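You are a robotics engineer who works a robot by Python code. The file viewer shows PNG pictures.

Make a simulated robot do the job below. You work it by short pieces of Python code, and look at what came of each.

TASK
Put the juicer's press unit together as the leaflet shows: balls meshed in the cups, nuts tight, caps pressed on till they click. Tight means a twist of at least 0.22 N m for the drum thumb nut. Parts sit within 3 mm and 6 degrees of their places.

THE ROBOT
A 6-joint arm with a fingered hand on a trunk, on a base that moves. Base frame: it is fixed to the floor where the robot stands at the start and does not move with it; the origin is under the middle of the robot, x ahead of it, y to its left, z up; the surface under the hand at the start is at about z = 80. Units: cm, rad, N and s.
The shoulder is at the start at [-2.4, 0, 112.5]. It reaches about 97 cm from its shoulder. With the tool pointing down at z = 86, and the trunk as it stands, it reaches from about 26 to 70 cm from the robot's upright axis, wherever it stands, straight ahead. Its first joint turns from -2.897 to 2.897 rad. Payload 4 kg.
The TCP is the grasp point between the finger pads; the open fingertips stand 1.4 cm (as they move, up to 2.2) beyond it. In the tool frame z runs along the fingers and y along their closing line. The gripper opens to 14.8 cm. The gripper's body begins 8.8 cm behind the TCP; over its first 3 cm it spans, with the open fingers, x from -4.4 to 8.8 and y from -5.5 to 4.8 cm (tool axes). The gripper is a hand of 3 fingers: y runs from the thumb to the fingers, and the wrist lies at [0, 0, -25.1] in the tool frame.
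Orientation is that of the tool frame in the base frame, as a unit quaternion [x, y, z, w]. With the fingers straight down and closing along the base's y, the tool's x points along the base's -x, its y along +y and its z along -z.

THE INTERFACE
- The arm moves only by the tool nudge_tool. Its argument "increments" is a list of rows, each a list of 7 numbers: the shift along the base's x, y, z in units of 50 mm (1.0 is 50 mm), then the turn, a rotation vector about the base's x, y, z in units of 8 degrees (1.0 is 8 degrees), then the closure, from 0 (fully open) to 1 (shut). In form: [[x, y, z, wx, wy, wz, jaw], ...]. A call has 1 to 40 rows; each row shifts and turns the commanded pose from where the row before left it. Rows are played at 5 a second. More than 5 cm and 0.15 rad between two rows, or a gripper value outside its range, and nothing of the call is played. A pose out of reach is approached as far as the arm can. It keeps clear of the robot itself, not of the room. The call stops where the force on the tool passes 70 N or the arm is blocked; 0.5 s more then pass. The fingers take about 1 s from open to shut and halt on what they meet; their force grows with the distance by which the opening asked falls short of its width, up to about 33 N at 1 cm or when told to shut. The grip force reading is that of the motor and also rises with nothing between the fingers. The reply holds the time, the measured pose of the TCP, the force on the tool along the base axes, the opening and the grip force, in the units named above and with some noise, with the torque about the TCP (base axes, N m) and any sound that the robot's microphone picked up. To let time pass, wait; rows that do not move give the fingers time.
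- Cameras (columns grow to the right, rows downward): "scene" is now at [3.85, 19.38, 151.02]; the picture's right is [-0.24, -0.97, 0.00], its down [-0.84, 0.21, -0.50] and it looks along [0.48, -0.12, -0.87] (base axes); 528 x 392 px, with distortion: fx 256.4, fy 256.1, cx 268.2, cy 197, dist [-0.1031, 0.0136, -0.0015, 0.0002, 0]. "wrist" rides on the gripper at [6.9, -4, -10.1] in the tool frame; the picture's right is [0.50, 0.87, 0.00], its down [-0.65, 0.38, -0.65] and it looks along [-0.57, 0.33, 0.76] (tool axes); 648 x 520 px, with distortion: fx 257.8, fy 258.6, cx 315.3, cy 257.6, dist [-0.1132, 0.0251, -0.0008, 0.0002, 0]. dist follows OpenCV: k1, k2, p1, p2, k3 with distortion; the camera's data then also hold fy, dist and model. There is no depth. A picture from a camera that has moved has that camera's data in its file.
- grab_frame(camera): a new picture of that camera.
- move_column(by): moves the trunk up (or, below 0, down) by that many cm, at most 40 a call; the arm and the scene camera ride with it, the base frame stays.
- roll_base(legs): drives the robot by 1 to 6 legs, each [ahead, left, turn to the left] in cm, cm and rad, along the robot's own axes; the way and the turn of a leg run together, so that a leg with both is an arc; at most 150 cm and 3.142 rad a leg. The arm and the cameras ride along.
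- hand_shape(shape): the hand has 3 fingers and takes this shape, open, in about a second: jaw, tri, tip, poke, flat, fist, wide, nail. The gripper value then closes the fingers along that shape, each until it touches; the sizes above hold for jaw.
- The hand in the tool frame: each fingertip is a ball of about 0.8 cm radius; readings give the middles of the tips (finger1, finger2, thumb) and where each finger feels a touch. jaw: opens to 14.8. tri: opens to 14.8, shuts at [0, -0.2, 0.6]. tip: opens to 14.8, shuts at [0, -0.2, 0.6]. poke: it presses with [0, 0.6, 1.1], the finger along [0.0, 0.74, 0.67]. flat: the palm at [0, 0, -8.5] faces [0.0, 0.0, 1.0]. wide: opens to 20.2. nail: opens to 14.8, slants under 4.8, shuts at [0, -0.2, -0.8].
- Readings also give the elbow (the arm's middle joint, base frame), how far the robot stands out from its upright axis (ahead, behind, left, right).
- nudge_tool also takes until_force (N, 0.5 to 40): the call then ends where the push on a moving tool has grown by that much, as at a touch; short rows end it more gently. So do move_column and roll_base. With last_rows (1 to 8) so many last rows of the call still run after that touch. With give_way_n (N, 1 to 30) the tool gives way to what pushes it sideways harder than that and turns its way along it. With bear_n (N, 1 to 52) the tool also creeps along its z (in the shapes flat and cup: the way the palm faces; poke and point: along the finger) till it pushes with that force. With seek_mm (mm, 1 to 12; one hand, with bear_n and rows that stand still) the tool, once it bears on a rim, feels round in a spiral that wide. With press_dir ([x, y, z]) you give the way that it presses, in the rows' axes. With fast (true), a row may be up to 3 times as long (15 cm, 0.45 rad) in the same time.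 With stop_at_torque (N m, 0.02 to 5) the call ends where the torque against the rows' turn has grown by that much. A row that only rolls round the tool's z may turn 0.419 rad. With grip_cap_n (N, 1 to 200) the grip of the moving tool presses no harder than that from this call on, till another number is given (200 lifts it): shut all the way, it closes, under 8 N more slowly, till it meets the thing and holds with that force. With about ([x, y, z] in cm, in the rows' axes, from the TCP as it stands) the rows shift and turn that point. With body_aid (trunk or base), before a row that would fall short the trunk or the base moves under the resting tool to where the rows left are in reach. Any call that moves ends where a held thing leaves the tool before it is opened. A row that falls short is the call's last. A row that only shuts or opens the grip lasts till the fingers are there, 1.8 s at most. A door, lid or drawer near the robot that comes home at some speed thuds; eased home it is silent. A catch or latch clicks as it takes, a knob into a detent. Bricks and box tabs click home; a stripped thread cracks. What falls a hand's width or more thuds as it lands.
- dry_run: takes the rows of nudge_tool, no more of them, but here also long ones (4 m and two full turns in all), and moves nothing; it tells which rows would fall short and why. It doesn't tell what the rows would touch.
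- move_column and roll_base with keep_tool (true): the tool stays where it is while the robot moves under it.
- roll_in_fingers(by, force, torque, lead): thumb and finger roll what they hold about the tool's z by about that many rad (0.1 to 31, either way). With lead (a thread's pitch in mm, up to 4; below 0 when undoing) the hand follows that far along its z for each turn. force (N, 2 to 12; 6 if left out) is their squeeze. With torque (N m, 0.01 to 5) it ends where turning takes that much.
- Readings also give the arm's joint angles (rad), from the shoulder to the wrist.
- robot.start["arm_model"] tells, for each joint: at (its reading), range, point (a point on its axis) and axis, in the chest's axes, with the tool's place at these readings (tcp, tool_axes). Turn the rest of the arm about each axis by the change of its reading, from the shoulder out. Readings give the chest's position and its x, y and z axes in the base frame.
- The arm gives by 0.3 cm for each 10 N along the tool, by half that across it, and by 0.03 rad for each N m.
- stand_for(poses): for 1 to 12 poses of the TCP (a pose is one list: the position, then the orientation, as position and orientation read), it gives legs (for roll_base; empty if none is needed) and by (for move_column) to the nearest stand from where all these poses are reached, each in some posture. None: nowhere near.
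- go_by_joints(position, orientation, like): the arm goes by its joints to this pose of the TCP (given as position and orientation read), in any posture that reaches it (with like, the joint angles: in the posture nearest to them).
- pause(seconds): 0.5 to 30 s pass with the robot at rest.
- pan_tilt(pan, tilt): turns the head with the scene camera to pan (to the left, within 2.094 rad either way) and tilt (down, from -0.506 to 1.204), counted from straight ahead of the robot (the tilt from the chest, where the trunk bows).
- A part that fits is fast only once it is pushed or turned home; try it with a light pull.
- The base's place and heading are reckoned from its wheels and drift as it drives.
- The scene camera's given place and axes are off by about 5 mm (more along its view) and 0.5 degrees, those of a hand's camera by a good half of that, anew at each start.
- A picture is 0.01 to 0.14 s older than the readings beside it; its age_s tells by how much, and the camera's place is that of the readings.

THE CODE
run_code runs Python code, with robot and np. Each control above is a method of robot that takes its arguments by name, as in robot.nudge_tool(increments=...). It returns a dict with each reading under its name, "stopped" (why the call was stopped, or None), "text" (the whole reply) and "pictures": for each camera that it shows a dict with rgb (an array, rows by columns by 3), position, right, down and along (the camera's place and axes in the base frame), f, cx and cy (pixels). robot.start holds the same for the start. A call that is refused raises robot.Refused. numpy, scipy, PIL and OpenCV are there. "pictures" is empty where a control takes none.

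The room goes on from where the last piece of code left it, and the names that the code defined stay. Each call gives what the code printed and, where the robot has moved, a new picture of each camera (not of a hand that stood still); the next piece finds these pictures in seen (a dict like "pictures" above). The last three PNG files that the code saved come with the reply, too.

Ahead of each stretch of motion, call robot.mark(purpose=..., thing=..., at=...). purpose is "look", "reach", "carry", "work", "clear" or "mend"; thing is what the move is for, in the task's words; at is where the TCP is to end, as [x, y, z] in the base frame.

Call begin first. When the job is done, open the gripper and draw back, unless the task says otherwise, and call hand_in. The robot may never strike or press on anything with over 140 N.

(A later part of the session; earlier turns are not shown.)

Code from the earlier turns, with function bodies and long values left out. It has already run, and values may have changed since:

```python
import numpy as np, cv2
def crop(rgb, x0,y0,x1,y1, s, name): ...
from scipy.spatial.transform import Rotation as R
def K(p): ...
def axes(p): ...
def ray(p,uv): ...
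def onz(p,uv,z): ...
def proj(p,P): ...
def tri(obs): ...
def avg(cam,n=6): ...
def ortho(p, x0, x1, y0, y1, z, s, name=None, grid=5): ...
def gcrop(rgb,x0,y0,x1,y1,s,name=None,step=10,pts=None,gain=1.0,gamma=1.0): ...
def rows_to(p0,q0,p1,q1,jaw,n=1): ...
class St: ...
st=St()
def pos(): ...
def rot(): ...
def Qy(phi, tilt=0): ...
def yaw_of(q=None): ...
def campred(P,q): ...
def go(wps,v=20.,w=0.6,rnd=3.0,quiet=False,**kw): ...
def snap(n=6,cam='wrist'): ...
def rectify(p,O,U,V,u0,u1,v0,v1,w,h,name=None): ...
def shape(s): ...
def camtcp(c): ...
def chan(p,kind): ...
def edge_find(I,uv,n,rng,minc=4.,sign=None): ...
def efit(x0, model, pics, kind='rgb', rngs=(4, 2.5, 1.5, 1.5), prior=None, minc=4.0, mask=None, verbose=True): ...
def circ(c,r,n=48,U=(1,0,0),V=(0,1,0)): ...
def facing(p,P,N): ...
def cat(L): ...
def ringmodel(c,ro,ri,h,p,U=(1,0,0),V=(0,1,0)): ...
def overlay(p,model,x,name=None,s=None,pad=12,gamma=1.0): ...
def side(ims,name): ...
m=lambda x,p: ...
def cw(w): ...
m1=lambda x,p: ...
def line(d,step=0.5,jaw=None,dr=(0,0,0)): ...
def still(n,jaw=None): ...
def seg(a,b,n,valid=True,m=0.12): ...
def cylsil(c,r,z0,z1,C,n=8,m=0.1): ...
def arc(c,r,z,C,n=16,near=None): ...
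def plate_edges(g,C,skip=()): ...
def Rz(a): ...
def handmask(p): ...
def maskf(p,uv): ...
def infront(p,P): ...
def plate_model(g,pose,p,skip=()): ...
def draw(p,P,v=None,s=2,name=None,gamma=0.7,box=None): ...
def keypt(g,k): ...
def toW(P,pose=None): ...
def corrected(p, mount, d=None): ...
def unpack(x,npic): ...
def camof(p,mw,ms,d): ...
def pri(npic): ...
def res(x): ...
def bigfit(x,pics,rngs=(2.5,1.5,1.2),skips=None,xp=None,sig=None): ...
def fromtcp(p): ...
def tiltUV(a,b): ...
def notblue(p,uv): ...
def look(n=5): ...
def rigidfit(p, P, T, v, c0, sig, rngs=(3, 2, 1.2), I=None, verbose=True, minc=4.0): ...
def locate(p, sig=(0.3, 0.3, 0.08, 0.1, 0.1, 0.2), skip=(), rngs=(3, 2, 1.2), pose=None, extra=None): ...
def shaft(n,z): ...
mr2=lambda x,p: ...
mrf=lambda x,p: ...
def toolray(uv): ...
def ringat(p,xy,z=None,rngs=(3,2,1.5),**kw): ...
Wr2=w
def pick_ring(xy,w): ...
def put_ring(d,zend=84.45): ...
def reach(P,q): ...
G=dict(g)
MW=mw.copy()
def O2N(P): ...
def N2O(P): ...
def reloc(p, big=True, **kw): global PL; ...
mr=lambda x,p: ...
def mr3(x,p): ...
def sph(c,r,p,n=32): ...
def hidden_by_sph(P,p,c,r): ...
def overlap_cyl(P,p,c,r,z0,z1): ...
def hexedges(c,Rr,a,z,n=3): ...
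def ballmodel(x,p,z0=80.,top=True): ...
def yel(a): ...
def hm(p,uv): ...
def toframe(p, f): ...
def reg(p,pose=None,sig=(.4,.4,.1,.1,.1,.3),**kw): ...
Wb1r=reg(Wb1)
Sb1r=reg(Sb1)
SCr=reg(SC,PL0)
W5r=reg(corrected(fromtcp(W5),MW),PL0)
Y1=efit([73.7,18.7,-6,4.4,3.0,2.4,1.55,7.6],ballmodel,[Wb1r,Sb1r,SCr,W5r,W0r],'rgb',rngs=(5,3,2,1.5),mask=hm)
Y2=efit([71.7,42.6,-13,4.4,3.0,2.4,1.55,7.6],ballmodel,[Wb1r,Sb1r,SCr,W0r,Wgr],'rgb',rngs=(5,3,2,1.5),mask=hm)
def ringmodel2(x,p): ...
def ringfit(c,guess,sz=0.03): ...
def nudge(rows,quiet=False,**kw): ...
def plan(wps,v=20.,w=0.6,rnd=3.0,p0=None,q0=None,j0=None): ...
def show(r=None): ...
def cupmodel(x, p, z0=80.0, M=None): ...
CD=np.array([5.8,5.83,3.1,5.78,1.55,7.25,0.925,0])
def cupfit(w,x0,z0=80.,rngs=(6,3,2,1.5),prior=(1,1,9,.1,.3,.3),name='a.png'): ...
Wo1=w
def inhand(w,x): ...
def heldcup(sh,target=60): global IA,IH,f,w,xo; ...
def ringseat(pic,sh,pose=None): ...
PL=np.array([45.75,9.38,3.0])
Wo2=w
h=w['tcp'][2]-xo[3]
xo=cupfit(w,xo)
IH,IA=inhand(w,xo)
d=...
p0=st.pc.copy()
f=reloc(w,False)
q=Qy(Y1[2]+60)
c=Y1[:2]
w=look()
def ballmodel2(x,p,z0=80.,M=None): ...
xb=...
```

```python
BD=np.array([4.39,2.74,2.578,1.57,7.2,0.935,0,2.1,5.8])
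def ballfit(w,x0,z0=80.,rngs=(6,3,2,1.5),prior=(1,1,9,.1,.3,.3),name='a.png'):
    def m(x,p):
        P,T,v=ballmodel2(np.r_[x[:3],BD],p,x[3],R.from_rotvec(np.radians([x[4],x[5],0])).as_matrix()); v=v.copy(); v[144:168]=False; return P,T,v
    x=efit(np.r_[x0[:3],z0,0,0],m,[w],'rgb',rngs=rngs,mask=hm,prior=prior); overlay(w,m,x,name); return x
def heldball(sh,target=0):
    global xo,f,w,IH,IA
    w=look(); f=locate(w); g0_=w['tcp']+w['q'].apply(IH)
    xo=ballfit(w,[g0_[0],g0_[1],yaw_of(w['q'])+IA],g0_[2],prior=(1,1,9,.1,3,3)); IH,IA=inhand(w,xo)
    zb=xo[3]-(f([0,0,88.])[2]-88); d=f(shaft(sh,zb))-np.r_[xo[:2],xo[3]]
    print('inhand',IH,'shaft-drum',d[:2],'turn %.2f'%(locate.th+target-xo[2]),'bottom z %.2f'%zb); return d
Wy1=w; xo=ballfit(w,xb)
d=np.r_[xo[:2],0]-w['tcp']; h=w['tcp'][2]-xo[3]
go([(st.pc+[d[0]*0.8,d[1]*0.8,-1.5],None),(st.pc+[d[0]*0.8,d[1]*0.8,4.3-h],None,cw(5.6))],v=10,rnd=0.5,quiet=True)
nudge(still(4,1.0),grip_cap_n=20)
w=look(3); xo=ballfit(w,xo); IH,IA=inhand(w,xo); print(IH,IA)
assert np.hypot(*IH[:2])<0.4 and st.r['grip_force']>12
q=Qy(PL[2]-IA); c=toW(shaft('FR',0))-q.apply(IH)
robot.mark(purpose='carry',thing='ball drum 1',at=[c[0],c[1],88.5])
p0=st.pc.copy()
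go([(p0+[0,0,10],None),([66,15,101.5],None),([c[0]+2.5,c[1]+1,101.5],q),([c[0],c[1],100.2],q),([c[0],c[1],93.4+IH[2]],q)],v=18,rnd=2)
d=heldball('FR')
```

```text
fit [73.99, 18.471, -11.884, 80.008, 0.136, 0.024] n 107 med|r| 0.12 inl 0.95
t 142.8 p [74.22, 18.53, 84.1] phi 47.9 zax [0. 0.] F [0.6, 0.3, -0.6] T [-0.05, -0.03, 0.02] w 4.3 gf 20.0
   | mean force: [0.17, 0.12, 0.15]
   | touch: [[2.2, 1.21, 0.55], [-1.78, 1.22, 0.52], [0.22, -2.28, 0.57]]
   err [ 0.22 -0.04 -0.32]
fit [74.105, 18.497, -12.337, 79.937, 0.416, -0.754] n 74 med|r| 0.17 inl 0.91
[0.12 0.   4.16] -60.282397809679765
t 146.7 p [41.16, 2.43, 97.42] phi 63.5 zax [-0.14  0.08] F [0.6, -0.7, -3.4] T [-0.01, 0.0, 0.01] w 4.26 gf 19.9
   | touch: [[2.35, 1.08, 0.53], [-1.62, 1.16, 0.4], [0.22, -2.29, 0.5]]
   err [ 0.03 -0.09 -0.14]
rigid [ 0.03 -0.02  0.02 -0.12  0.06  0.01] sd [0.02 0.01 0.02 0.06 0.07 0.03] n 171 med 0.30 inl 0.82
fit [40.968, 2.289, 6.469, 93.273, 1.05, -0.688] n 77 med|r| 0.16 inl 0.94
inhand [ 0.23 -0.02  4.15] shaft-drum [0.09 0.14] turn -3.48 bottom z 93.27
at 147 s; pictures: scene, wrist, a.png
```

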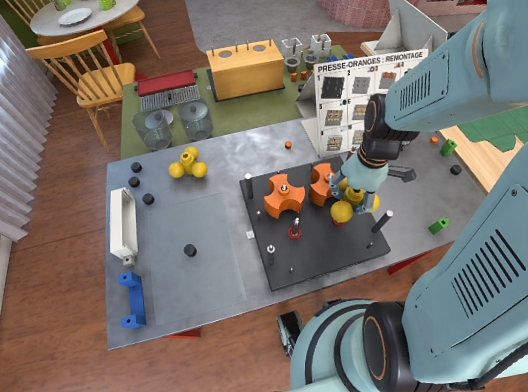

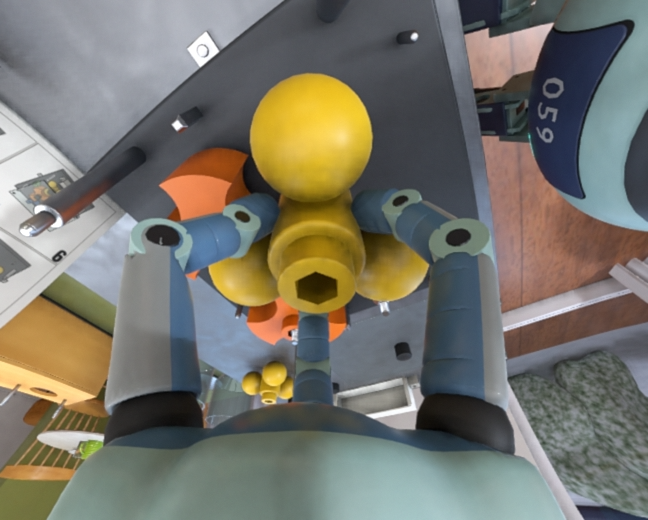

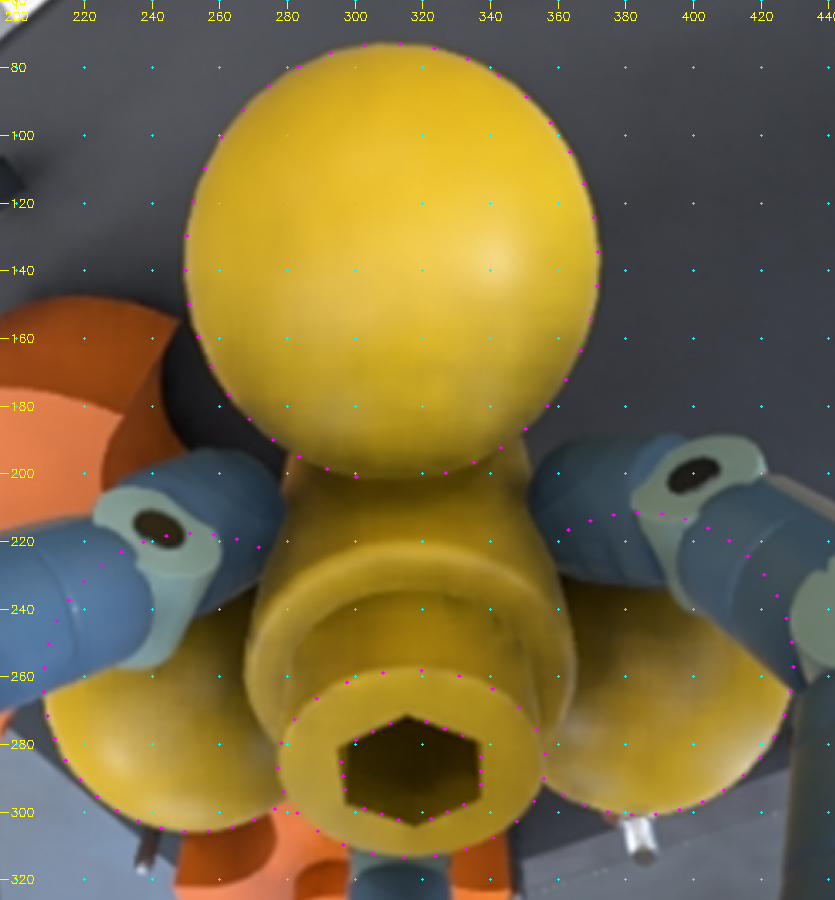

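```python
def fix(d,turn,down,k=0.9,kt=1.0):
    om=np.array([-xo[4]*kt,-xo[5]*kt,turn]); r_=np.r_[xo[:2],xo[3]]-w['tcp']; dd=np.cross(np.radians(om),r_)
    s=k*np.asarray(d[:2])-dd[:2]; n=max(1,int(np.ceil(max(np.hypot(*s)/0.25,np.abs(om).max()/2))))
    return [[s[0]/5/n,s[1]/5/n,-down/5/n,*(om/8/n),st.jaw]]*n
nudge(fix(d,locate.th-xo[2],0.3)+line([0,0,-1.2],0.4),until_force=4)
d=heldball('FR')
```

```text
t 148.0 p [41.42, 2.7, 95.8] phi 59.9 zax [-0.93 -0.96] F [0.3, -0.1, -3.5] T [0.02, -0.01, -0.01] w 4.26 gf 20.2
   | touch: [[2.43, 1.14, 0.52], [-1.66, 1.26, 0.36], [0.22, -2.26, 0.56]]
   err [ 0.16 -0.01 -0.26]
rigid [ 0.   -0.03 -0.1  -0.1   0.11 -0.09] sd [0.02 0.01 0.02 0.06 0.07 0.04] n 189 med 0.25 inl 0.80
fit [41.155, 2.497, 3.264, 91.656, 0.032, 0.018] n 78 med|r| 0.14 inl 0.99
inhand [ 0.24 -0.02  4.15] shaft-drum [-0.13 -0.07] turn -0.37 bottom z 91.78
at 148 s; pictures: scene, wrist, a.png
```

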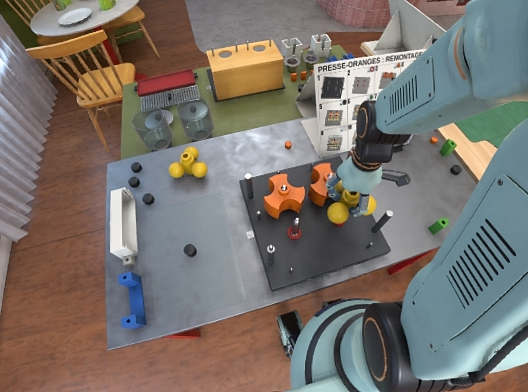

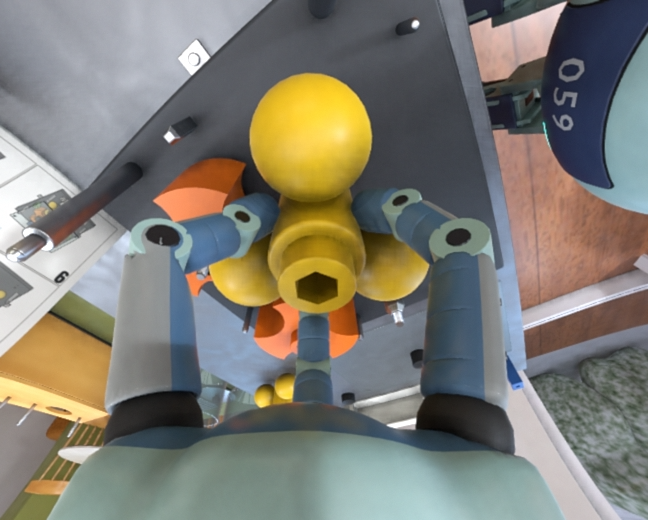

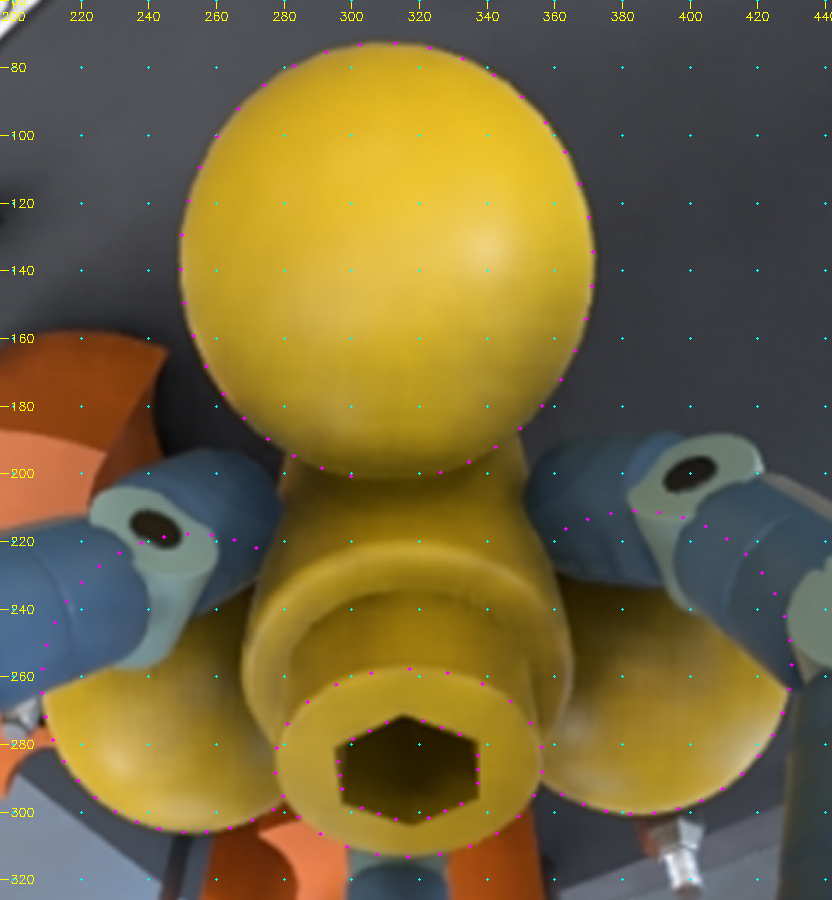

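```python
nudge(fix(d,-0.3,0.3,0.7)+line([0,0,-1.2],0.3)+line([0,0,-6.45],0.5),until_force=10)
d=heldball('FR')
```

```text
t 152.4 p [41.34, 2.54, 88.5] phi 59.6 zax [-0.79 -1.04] F [-1.1, -0.4, -0.8] T [0.02, -0.05, -0.03] w 4.25 gf 20.4
   | touch: [[2.3, 1.08, 0.47], [-1.42, 1.09, 0.48], [0.31, -2.26, 0.48]]
   | stopped in row 18: the force on the tool changed by as much as was asked; the commanded pose now lies on the row's line, as far along as the tool got
   err [ 0.17 -0.12  0.  ]
rigid [ 0.05 -0.17  0.09 -0.01  0.08  0.01] sd [0.01 0.01 0.01 0.05 0.06 0.03] n 138 med 0.18 inl 0.84
fit [41.018, 2.262, 2.517, 84.37, -0.133, -0.086] n 77 med|r| 0.12 inl 0.97
inhand [ 0.33 -0.05  4.14] shaft-drum [0.05 0.03] turn 0.48 bottom z 84.28
at 152 s; pictures: scene, wrist, a.png
```

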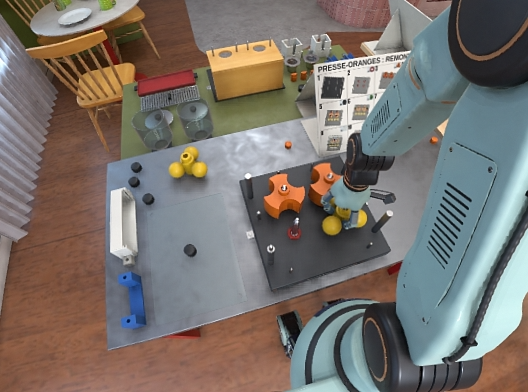

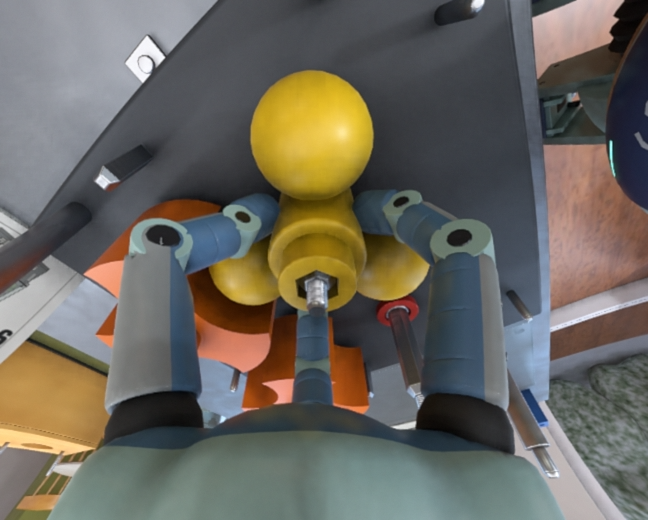

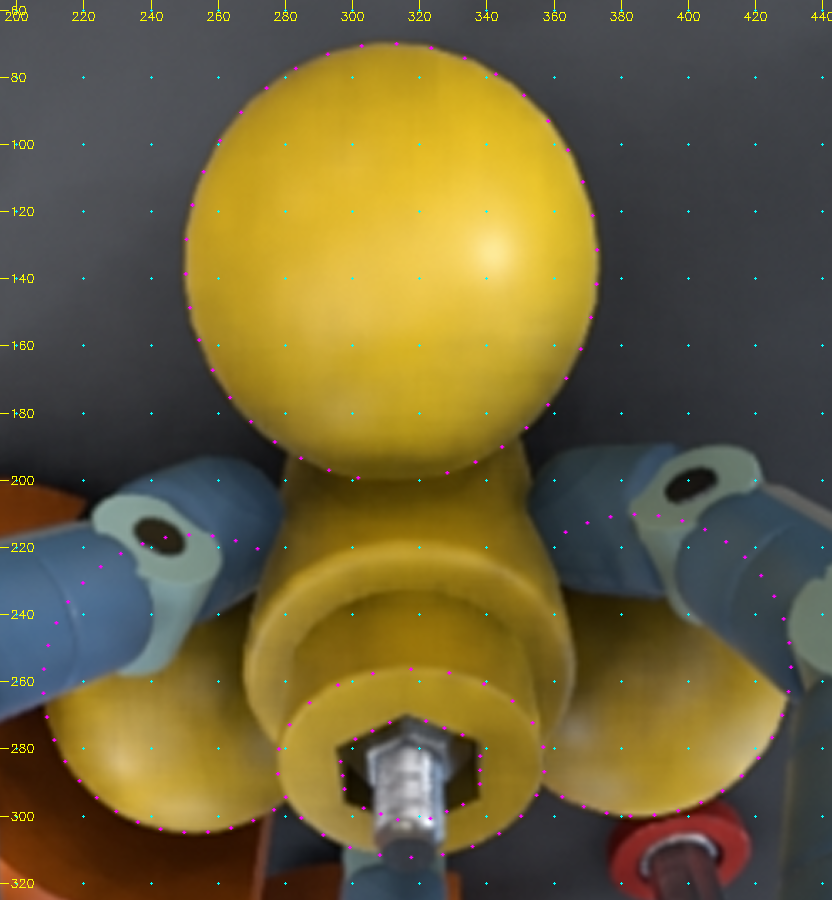

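```python
robot.mark(purpose='clear',thing='ball drum 1',at=[41.2,2.5,97])
p0=st.pc.copy()
nudge(still(2,cw(5.8))+plan([(p0+[-0.1,-0.1,8.5],Qy(60))],v=18,j0=cw(5.8)),quiet=True)
w=look(); f=reloc(w,False); Wj=w; s_=f(shaft('FR',84.2)); xo=ballfit(w,[s_[0],s_[1],3],s_[2],prior=(1,1,9,.5,1,1),name='b.png'); print(s_)
q=Qy(Y2[2]+60); c=Y2[:2]
robot.mark(purpose='reach',thing='ball drum 2',at=[c[0],c[1],84.4])
rows=plan([([50,14,99],None),([c[0]-3,c[1]-3,97],q,cw(6.2)),([c[0],c[1],92],q),([c[0],c[1],88.3],q)],v=23,rnd=2.5)
t=robot.dry_run(increments=rows)['text']; print(t); assert t.startswith('every')
nudge(rows)
w=look(); Wy2=w; xo=ballfit(w,Y2); print(inhand(w,xo))
```

```text
rigid [ 0.   -0.16  0.05 -0.14  0.06  0.02] sd [0.02 0.02 0.02 0.06 0.07 0.04] n 208 med 0.33 inl 0.80
PL [45.75  9.32  3.  ] dz 0.03
fit [40.981, 2.237, 2.458, 84.403, -0.095, -0.059] n 109 med|r| 0.15 inl 0.95
[41.02  2.27 84.25]
every row is in reach
fingertips at the last pose, as now bent (base frame): [[68.8, 43.5, 87.6], [75.1, 45.5, 87.6], [73.6, 39.0, 87.6]]
t 158.3 p [72.31, 42.71, 88.06] phi 46.8 zax [ 0.03 -0.23] F [0.6, 0.6, -0.2] T [-0.04, 0.01, 0.0] w 6.36 gf 0.0
   err [-0.05 -0.03 -0.24]
fit [72.513, 42.939, -13.218, 79.937, 0.107, -0.013] n 107 med|r| 0.17 inl 0.93
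(array([-0.26,  0.19,  8.12]), np.float64(-60.01350239360519))
at 158 s; pictures: scene, wrist, b.png, a.png
```

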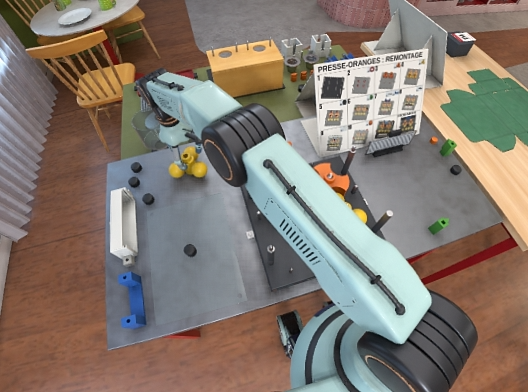

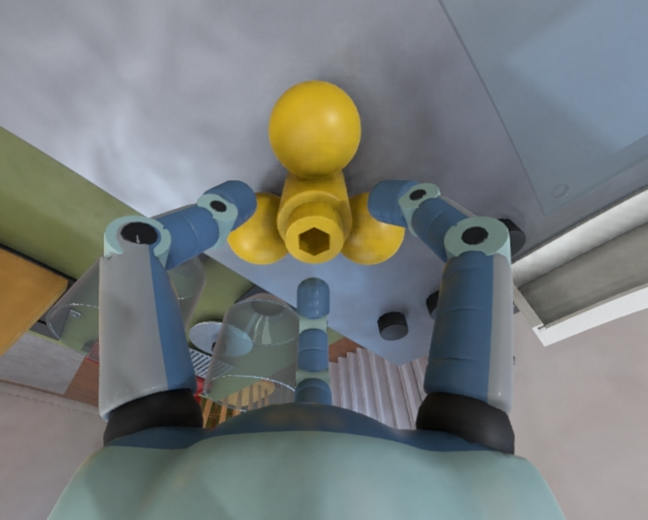

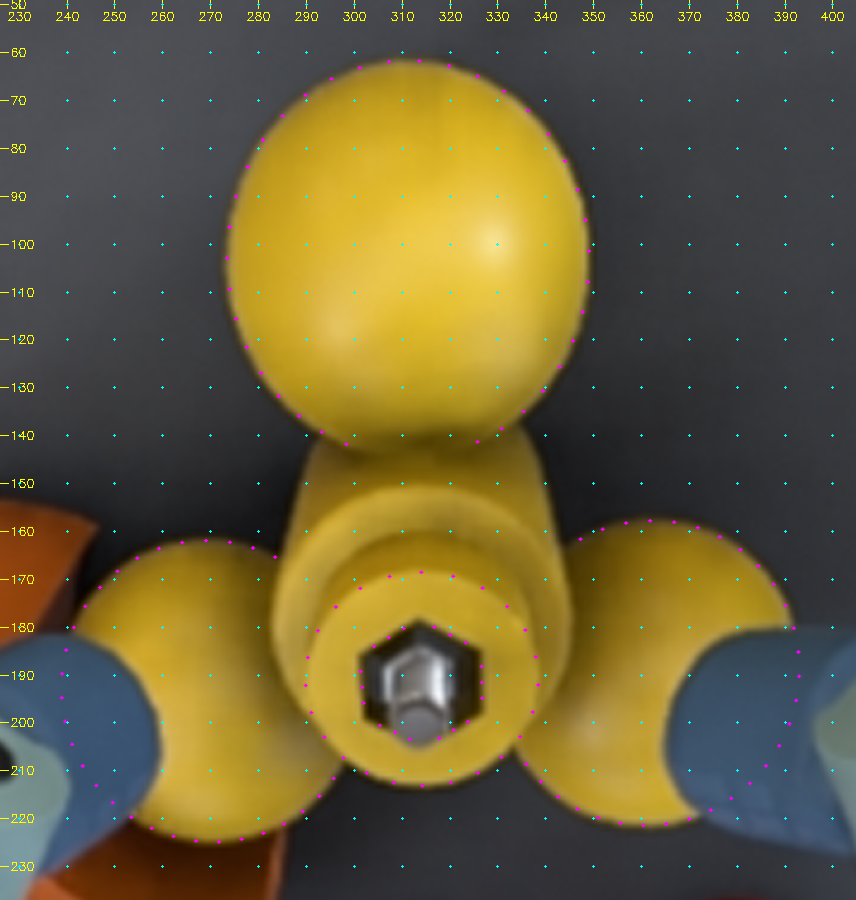

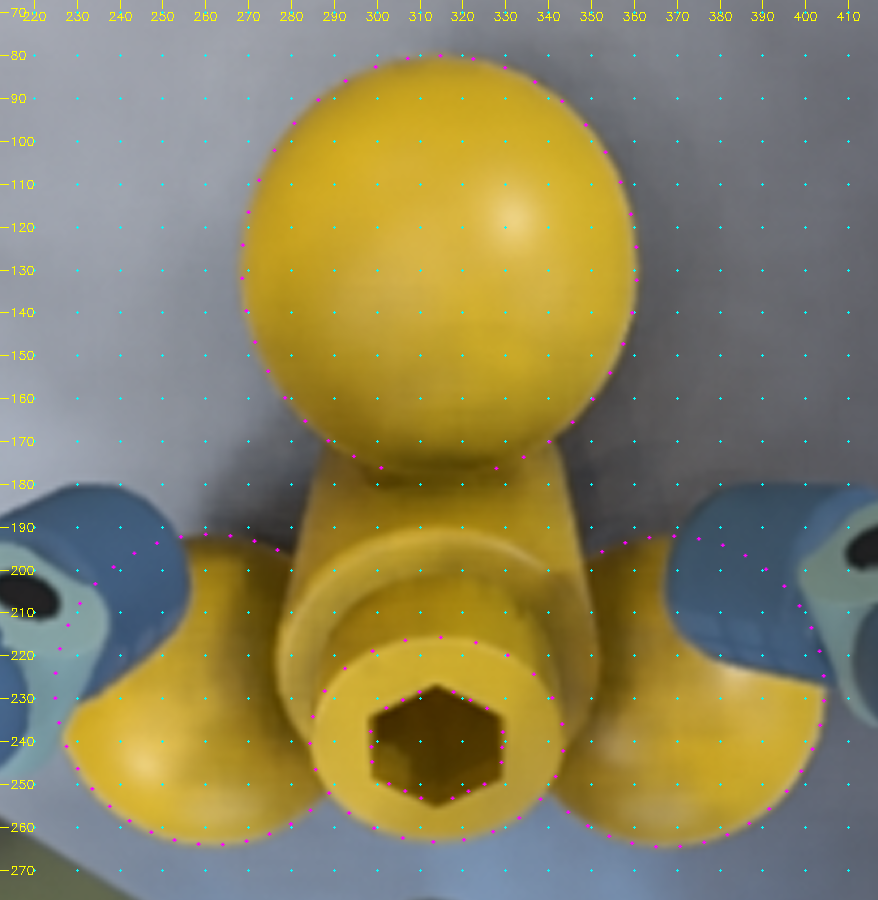

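```python
d=np.r_[xo[:2],0]-w['tcp']; h=w['tcp'][2]-xo[3]
go([(st.pc+[d[0]*0.8,d[1]*0.8,-1.5],None),(st.pc+[d[0]*0.8,d[1]*0.8,4.3-h],None,cw(5.6))],v=10,rnd=0.5,quiet=True)
nudge(still(4,1.0),grip_cap_n=20)
w=look(3); xo=ballfit(w,xo); IH,IA=inhand(w,xo); print(IH,IA)
assert np.hypot(*IH[:2])<0.45 and st.r['grip_force']>12
q=Qy(PL[2]-IA); c=toW(shaft('FL',0))-q.apply(IH)
robot.mark(purpose='carry',thing='ball drum 2',at=[c[0],c[1],88.5])
p0=st.pc.copy()
go([(p0+[0,0,9],None),([65,36,102],None),([c[0]+2,c[1]+1,102],q),([c[0],c[1],100.5],q),([c[0],c[1],93.4+IH[2]],q)],v=18,rnd=2)
d=heldball('FL')
```

```text
t 161.3 p [72.6, 42.9, 84.18] phi 46.8 zax [ 0.03 -0.23] F [0.4, -0.7, 0.3] T [-0.02, 0.04, 0.01] w 4.32 gf 19.4
   | mean force: [0.14, -0.09, 0.11]
   | touch: [[2.29, 1.17, 0.47], [-1.68, 1.03, 0.41], [0.24, -2.2, 0.5]]
   err [ 0.08 -0.02 -0.3 ]
fit [72.401, 42.901, -13.194, 79.914, 0.394, -0.796] n 77 med|r| 0.10 inl 0.87
[0.19 0.08 4.27] -59.98920559394157
t 165.6 p [40.93, 15.83, 97.57] phi 63.2 zax [0.33 0.1 ] F [0.0, -0.1, -0.9] T [-0.02, 0.0, 0.01] w 4.21 gf 19.8
   | touch: [[2.37, 1.25, 0.57], [-1.61, 1.24, 0.52], [0.26, -2.19, 0.47]]
   err [ 0.42 -0.05 -0.1 ]
rigid [0.06 0.14 0.09 0.02 0.01 0.04] sd [0.02 0.03 0.02 0.08 0.07 0.07] n 80 med 0.17 inl 0.89
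fit [40.652, 15.729, 7.408, 93.308, -0.174, -1.13] n 76 med|r| 0.13 inl 0.91
inhand [0.31 0.08 4.26] shaft-drum [-0.28  0.25] turn -4.37 bottom z 93.22
at 166 s; pictures: scene, wrist, a.png
```

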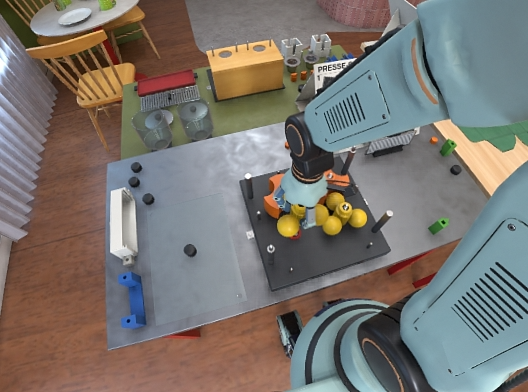

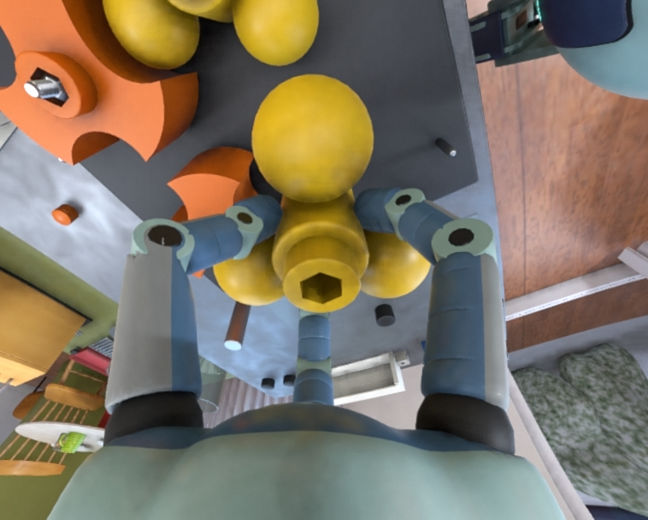

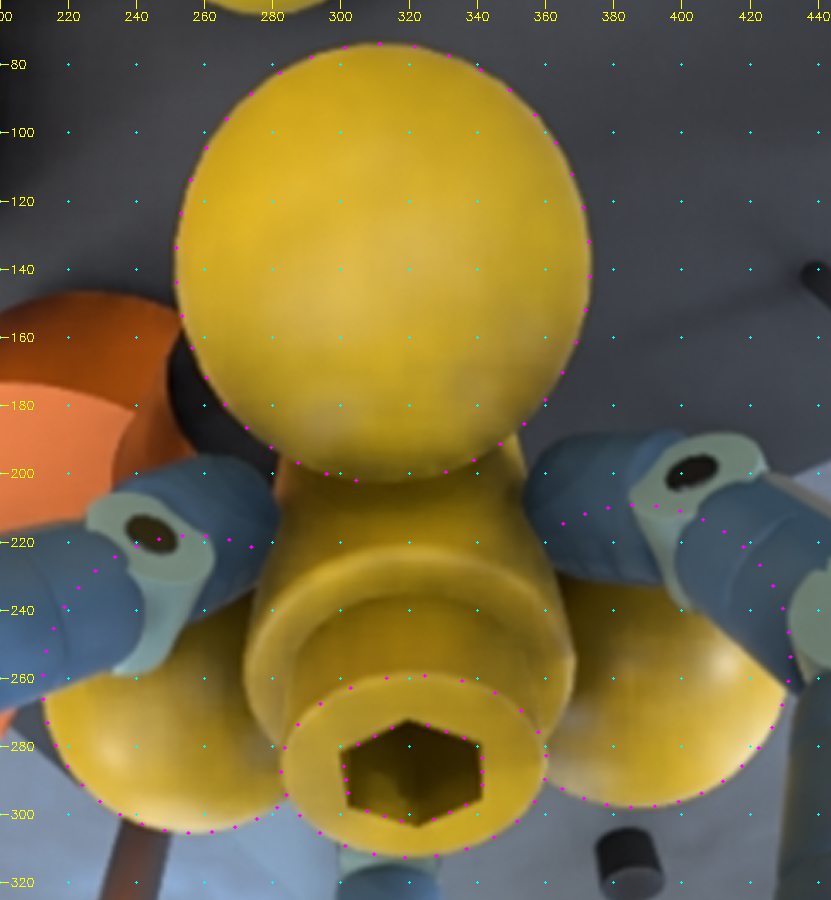

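```python
PLACED=['cRR','cRL','bFR']
def placed_edges(p,pose):
    L=[]
    for k in PLACED:
        c=toW(shaft(k[1:],84.2),pose)
        if k[0]=='c': P,T,v=cupmodel(np.r_[c[:2],pose[2]+60,CD],p,84.21)
        else:
            P,T,v=ballmodel2(np.r_[c[:2],pose[2],BD],p,84.3); v=v.copy(); v[144:168]=False
        v=v.copy()
        for j in PLACED:
            if j==k: continue
            cj=toW(shaft(j[1:],84.2),pose)
            if j[0]=='b':
                for i in range(3):
                    a=np.radians(pose[2]+120*i); B=cj+[4.39*np.cos(a),4.39*np.sin(a),2.8]
                    v&=~(hidden_by_sph(P,p,B,2.58)&(((B-P)*(p['position']-P)).sum(1)>0))
            v&=~(overlap_cyl(P,p,cj,2.1 if j[0]=='b' else 3.0,86,91)&(((cj-P)[:,:2]*(p['position']-P)[:,:2]).sum(1)>0))
        L.append((P,T,v))
    return cat(L)
def locate(p,sig=(.3,.3,.12,.12,.12,.2),skip=(),rngs=(3,2,1.2),pose=None,extra=None,parts=True,block=None):
    pose=PL if pose is None else pose
    skip=tuple(skip)+(tuple(('shaft',1 if k[1]=='R' else -1,1 if k[2]=='L' else -1) for k in PLACED) if parts else ())
    P,T,v=plate_model(G,pose,p,skip); v=v&maskf(p,proj(p,P))
    if parts and PLACED:
        P2,T2,v2=placed_edges(p,pose); P,T,v=cat([(P,T,v),(P2,T2,v2&hm(p,proj(p,P2)))])
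    if block is not None: v=v&~block(P)
    c0=p.get('tcp',np.array([pose[0],pose[1],88.]))
    x=rigidfit(p,P,T,v,c0,sig,rngs)
    locate.P=R.from_rotvec(np.radians(x[3:])).apply(P-c0)+c0+x[:3]; locate.v=v; locate.th=pose[2]+x[5]
    return lambda Q: R.from_rotvec(np.radians(x[3:])).apply(toW(Q,pose)-c0)+c0+x[:3]
def boxblock(p,box):
    def b(P): uv=proj(p,P); return (uv[:,0]>box[0])&(uv[:,0]<box[2])&(uv[:,1]>box[1])&(uv[:,1]<box[3])
    return b
def heldball(sh,target=0):
    global xo,f,w,IH,IA
    w=look(); f=locate(w,block=lambda P: boxblock(w,(245,65,380,320))(P)|boxblock(w,(205,200,435,312))(P)); g0_=w['tcp']+w['q'].apply(IH)
    xo=ballfit(w,[g0_[0],g0_[1],yaw_of(w['q'])+IA],g0_[2],prior=(1,1,9,.1,3,3)); IH,IA=inhand(w,xo)
    zb=xo[3]-(f([0,0,88.])[2]-88); d=f(shaft(sh,zb))-np.r_[xo[:2],xo[3]]
    print('inhand',IH,'shaft-drum',d[:2],'turn %.2f'%(locate.th+target-xo[2]),'bottom z %.2f'%zb); return d
d=heldball('FL')
nudge(fix(d,locate.th-xo[2],0.3,0.85)+line([0,0,-1.2],0.4),until_force=4)
d=heldball('FL'); draw(w,locate.P,locate.v,2,'b.png')
```

```text
rigid [ 0.08  0.16  0.14 -0.02  0.04  0.03] sd [0.02 0.02 0.01 0.07 0.06 0.04] n 270 med 0.27 inl 0.82
fit [40.652, 15.729, 7.411, 93.308, -0.17, -1.136] n 76 med|r| 0.12 inl 0.91
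inhand [0.31 0.08 4.26] shaft-drum [-0.26  0.26] turn -4.38 bottom z 93.17
t 167.2 p [40.56, 15.89, 96.07] phi 58.6 zax [-1.09  0.55] F [0.2, -0.3, -3.8] T [-0.03, -0.04, -0.01] w 4.2 gf 19.7
   | touch: [[2.38, 1.23, 0.45], [-1.55, 1.31, 0.53], [0.22, -2.13, 0.48]]
   err [ 0.19 -0.18 -0.1 ]
rigid [-0.05  0.06  0.08  0.04  0.09 -0.04] sd [0.01 0.02 0.01 0.07 0.06 0.04] n 261 med 0.33 inl 0.74
fit [40.163, 15.845, 2.286, 91.804, -0.059, 0.459] n 73 med|r| 0.15 inl 0.97
inhand [0.32 0.08 4.27] shaft-drum [0.09 0.06] turn 0.68 bottom z 91.73
at 167 s; pictures: scene, wrist, a.png, b.png
```

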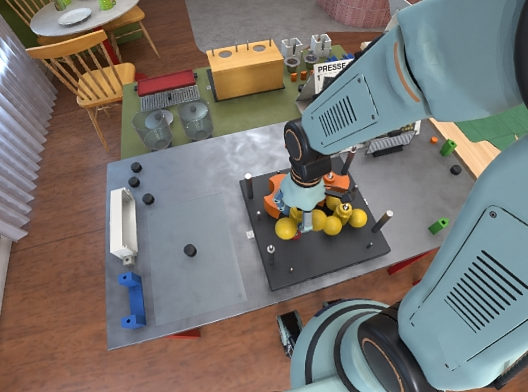

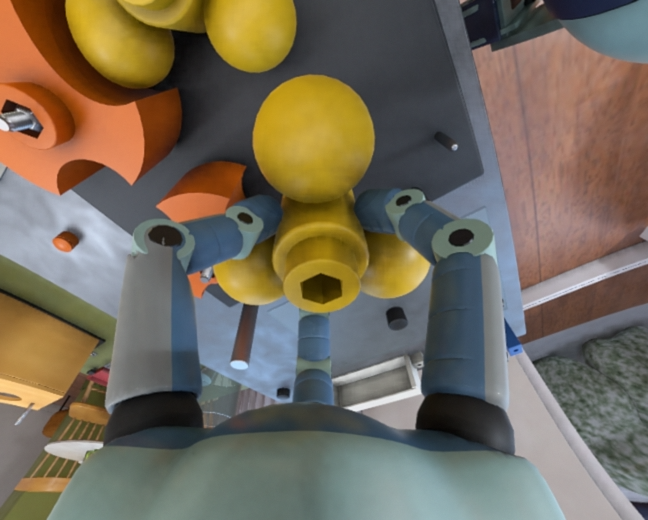

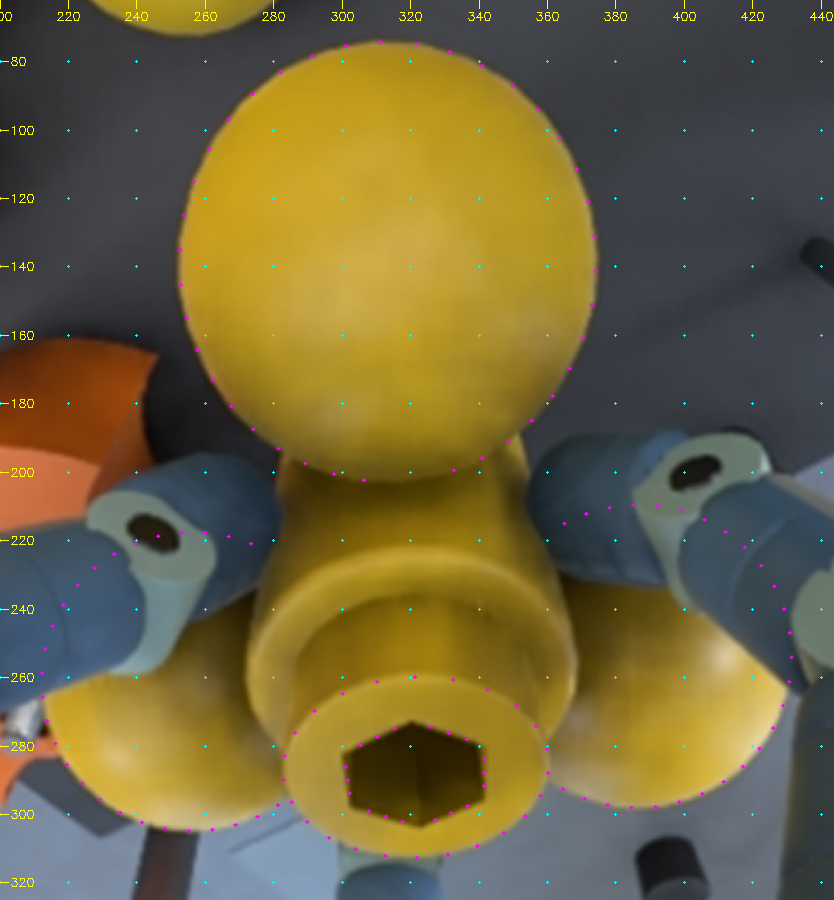

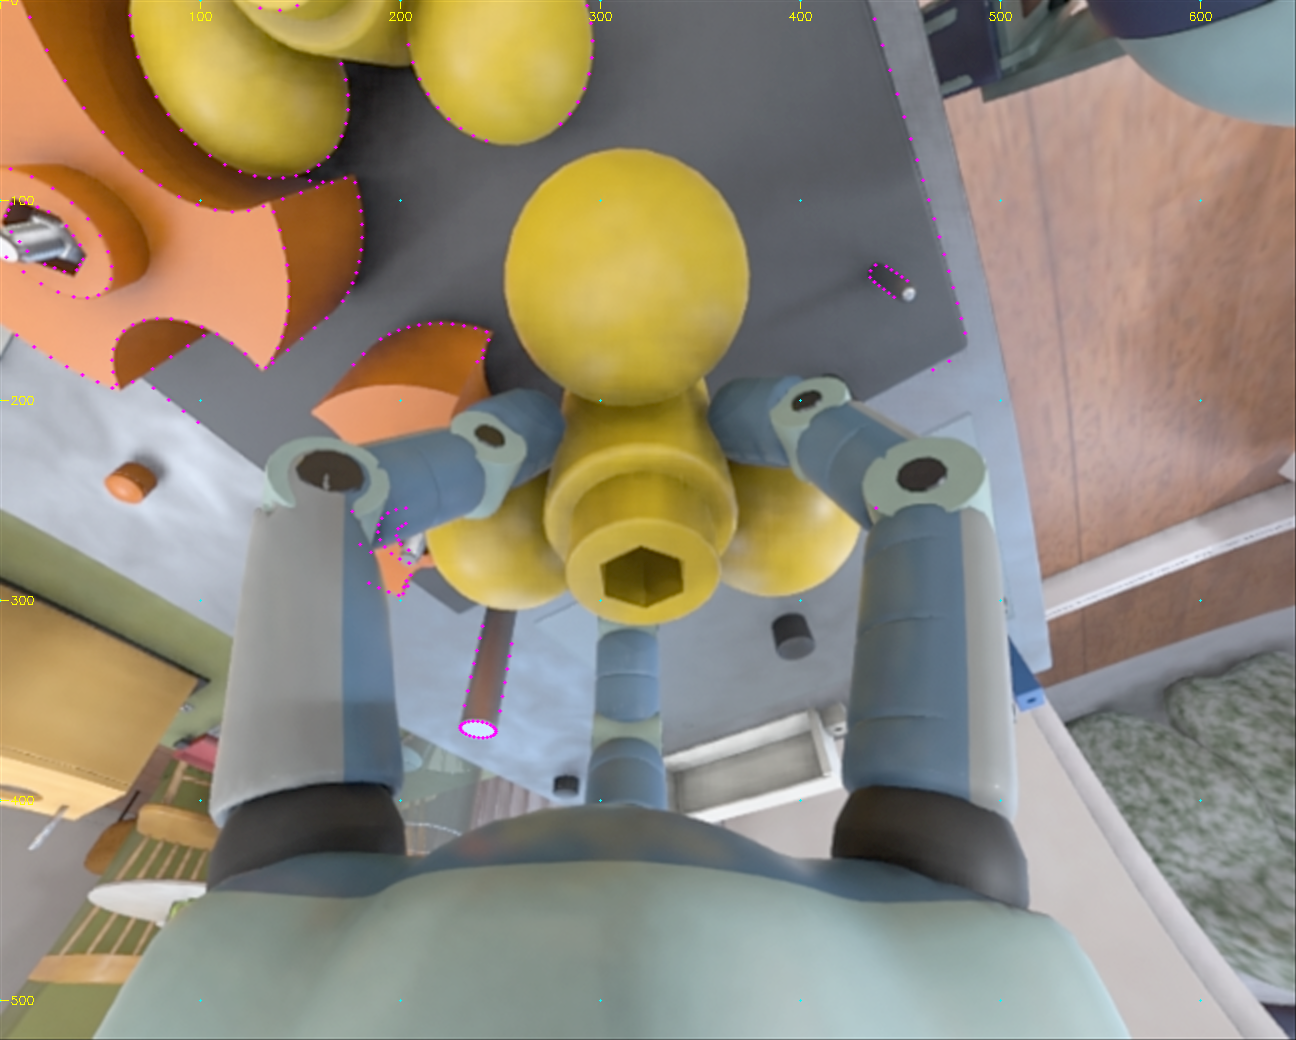

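```python
nudge(fix(d,0.5,0.3,0.6,0.7)+line([0,0,-1.2],0.3)+line([0,0,-6.4],0.5),until_force=10)
d=heldball('FL')
```

```text
t 171.6 p [40.65, 16.08, 88.57] phi 59.1 zax [-0.56  0.33] F [-0.1, 0.3, -0.4] T [0.02, -0.03, 0.0] w 4.21 gf 20.1
   | touch: [[2.4, 1.2, 0.48], [-1.45, 1.19, 0.49], [0.32, -2.1, 0.47]]
   | stopped in row 18: the force on the tool changed by as much as was asked; the commanded pose now lies on the row's line, as far along as the tool got
   err [ 0.25 -0.03  0.  ]
rigid [-0.03  0.15  0.04  0.04 -0.05 -0.06] sd [0.01 0.01 0.01 0.07 0.04 0.04] n 163 med 0.28 inl 0.72
fit [40.261, 15.994, 3.097, 84.316, -0.027, -0.131] n 79 med|r| 0.14 inl 0.97
inhand [0.36 0.07 4.26] shaft-drum [ 0.02 -0.  ] turn -0.16 bottom z 84.28
at 172 s; pictures: scene, wrist, a.png
```

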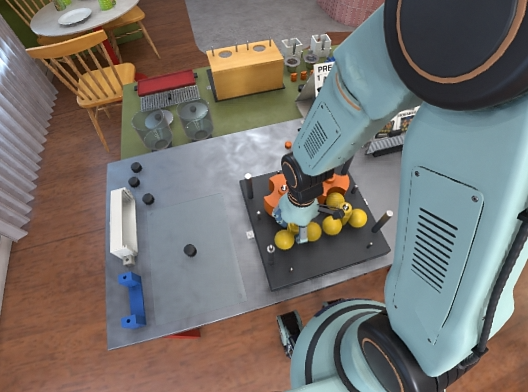

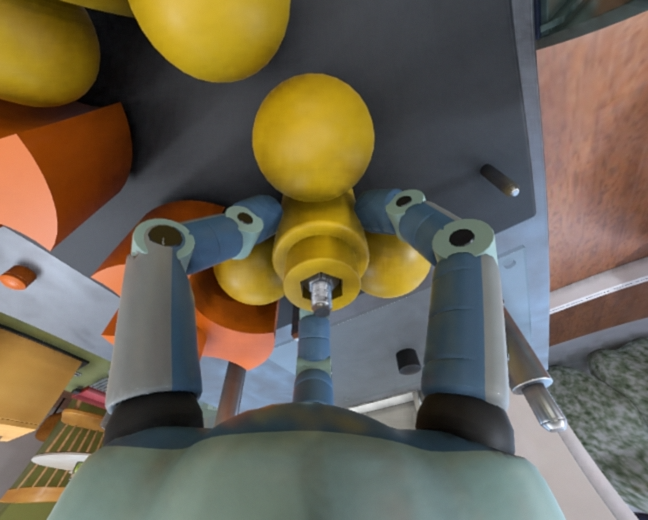

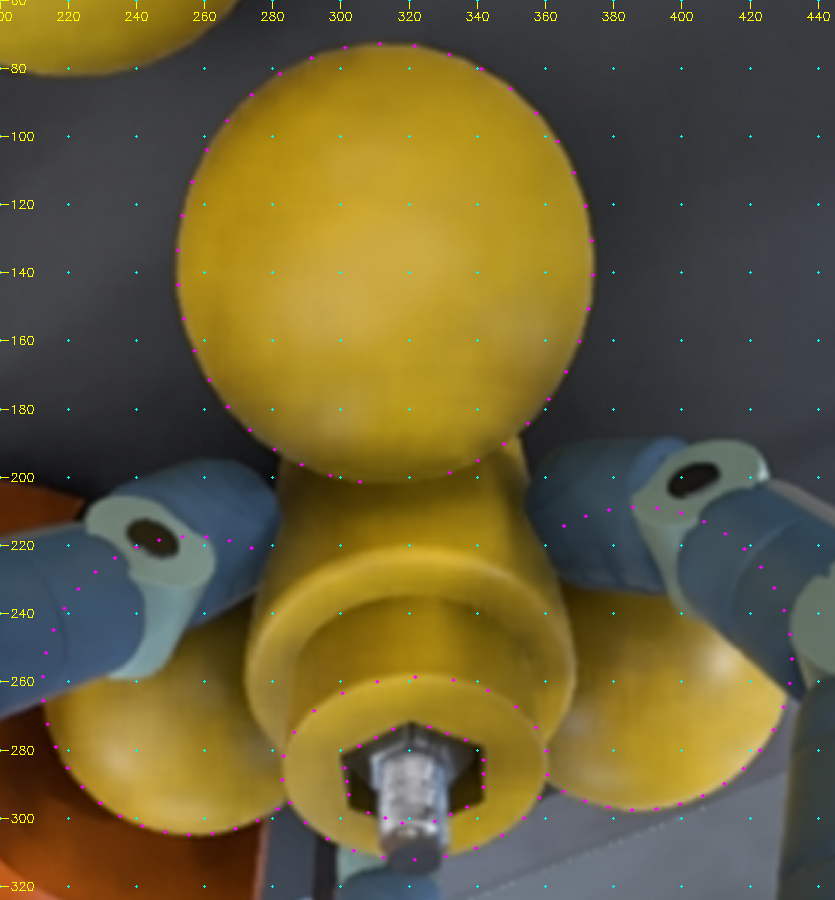

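```python
robot.mark(purpose='clear',thing='ball drum 2',at=[40.4,16,98])
p0=st.pc.copy()
nudge(still(2,cw(5.8))+plan([(p0+[-0.1,-0.1,4],None),(p0+[-0.1,-0.1,10],Qy(50))],v=18,j0=cw(5.8)),quiet=True)
PLACED.append('bFL')
w=look(); f=reloc(w,False); Wk=w
def cylmodel(c,r,h,p,M=None,topall=True):
    M=np.eye(3) if M is None else M; O=np.asarray(c,float); C=(np.asarray(p['position'])-O)@M
    L=[arc([0,0],r,0,C,32,0.05)]+cylsil([0,0],r,0,h,C,5,0.15)
    P,T,v=arc([0,0],r,h,C,40,0.0); L.append((P,T,np.ones(40,bool) if topall else ~v))
    P,T,v=cat(L); P=P@M.T+O; return P,T@M.T,v&infront(p,P)
Wr2c=corrected(fromtcp(Wr2),MW)
nm_=lambda x,p: cylmodel([x[0],x[1],80],x[2],x[3],p)
n1=efit([49.5,-47.3,1.65,2.1],nm_,[Wr2c],'rgb',rngs=(8,4,2,1.5),mask=hm); print(O2N([n1[0],n1[1],80]))
ims=[overlay(Wr2c,nm_,n1,s=8,gamma=0.5)]
NUT={}
for k,xy in (('N1',(49.5,-47.3)),('N2',(62.7,57.4)),('N3',(71.2,62.2)),('N4',(77.2,61.6))):
    ps=[SCr,Sb1r]+([Wy2] if k=='N4' else [])+([Wo1,Wo2] if k=='N1' else [])
    if k=='N1': ps=[SCr,Wo1,Wo2]
    NUT[k]=efit(xy,lambda x,p: cylmodel([x[0],x[1],80],n1[2],n1[3],p),ps,'rgb',rngs=(3,2,1.5),mask=hm)
ims.append(overlay(Wy2,nm_,np.r_[NUT['N4'],n1[2:]],s=10,gamma=0.5)); side(ims,'a.png')
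```

```text
rigid [-0.04  0.23  0.17 -0.1  -0.02 -0.19] sd [0.01 0.01 0.01 0.05 0.05 0.03] n 564 med 0.35 inl 0.76
PL [45.69  9.51  2.82] dz 0.18
fit [49.303, -47.444, 1.577, 1.824] n 40 med|r| 0.15 inl 0.78
[ 49.25 -47.2   80.  ]
fit [49.507, -47.129] n 163 med|r| 0.33 inl 0.68
fit [63.104, 57.278] n 127 med|r| 0.21 inl 0.88
fit [71.057, 62.118] n 125 med|r| 0.14 inl 0.89
fit [77.422, 61.393] n 190 med|r| 0.32 inl 0.77
at 174 s; pictures: scene, wrist, a.png
```

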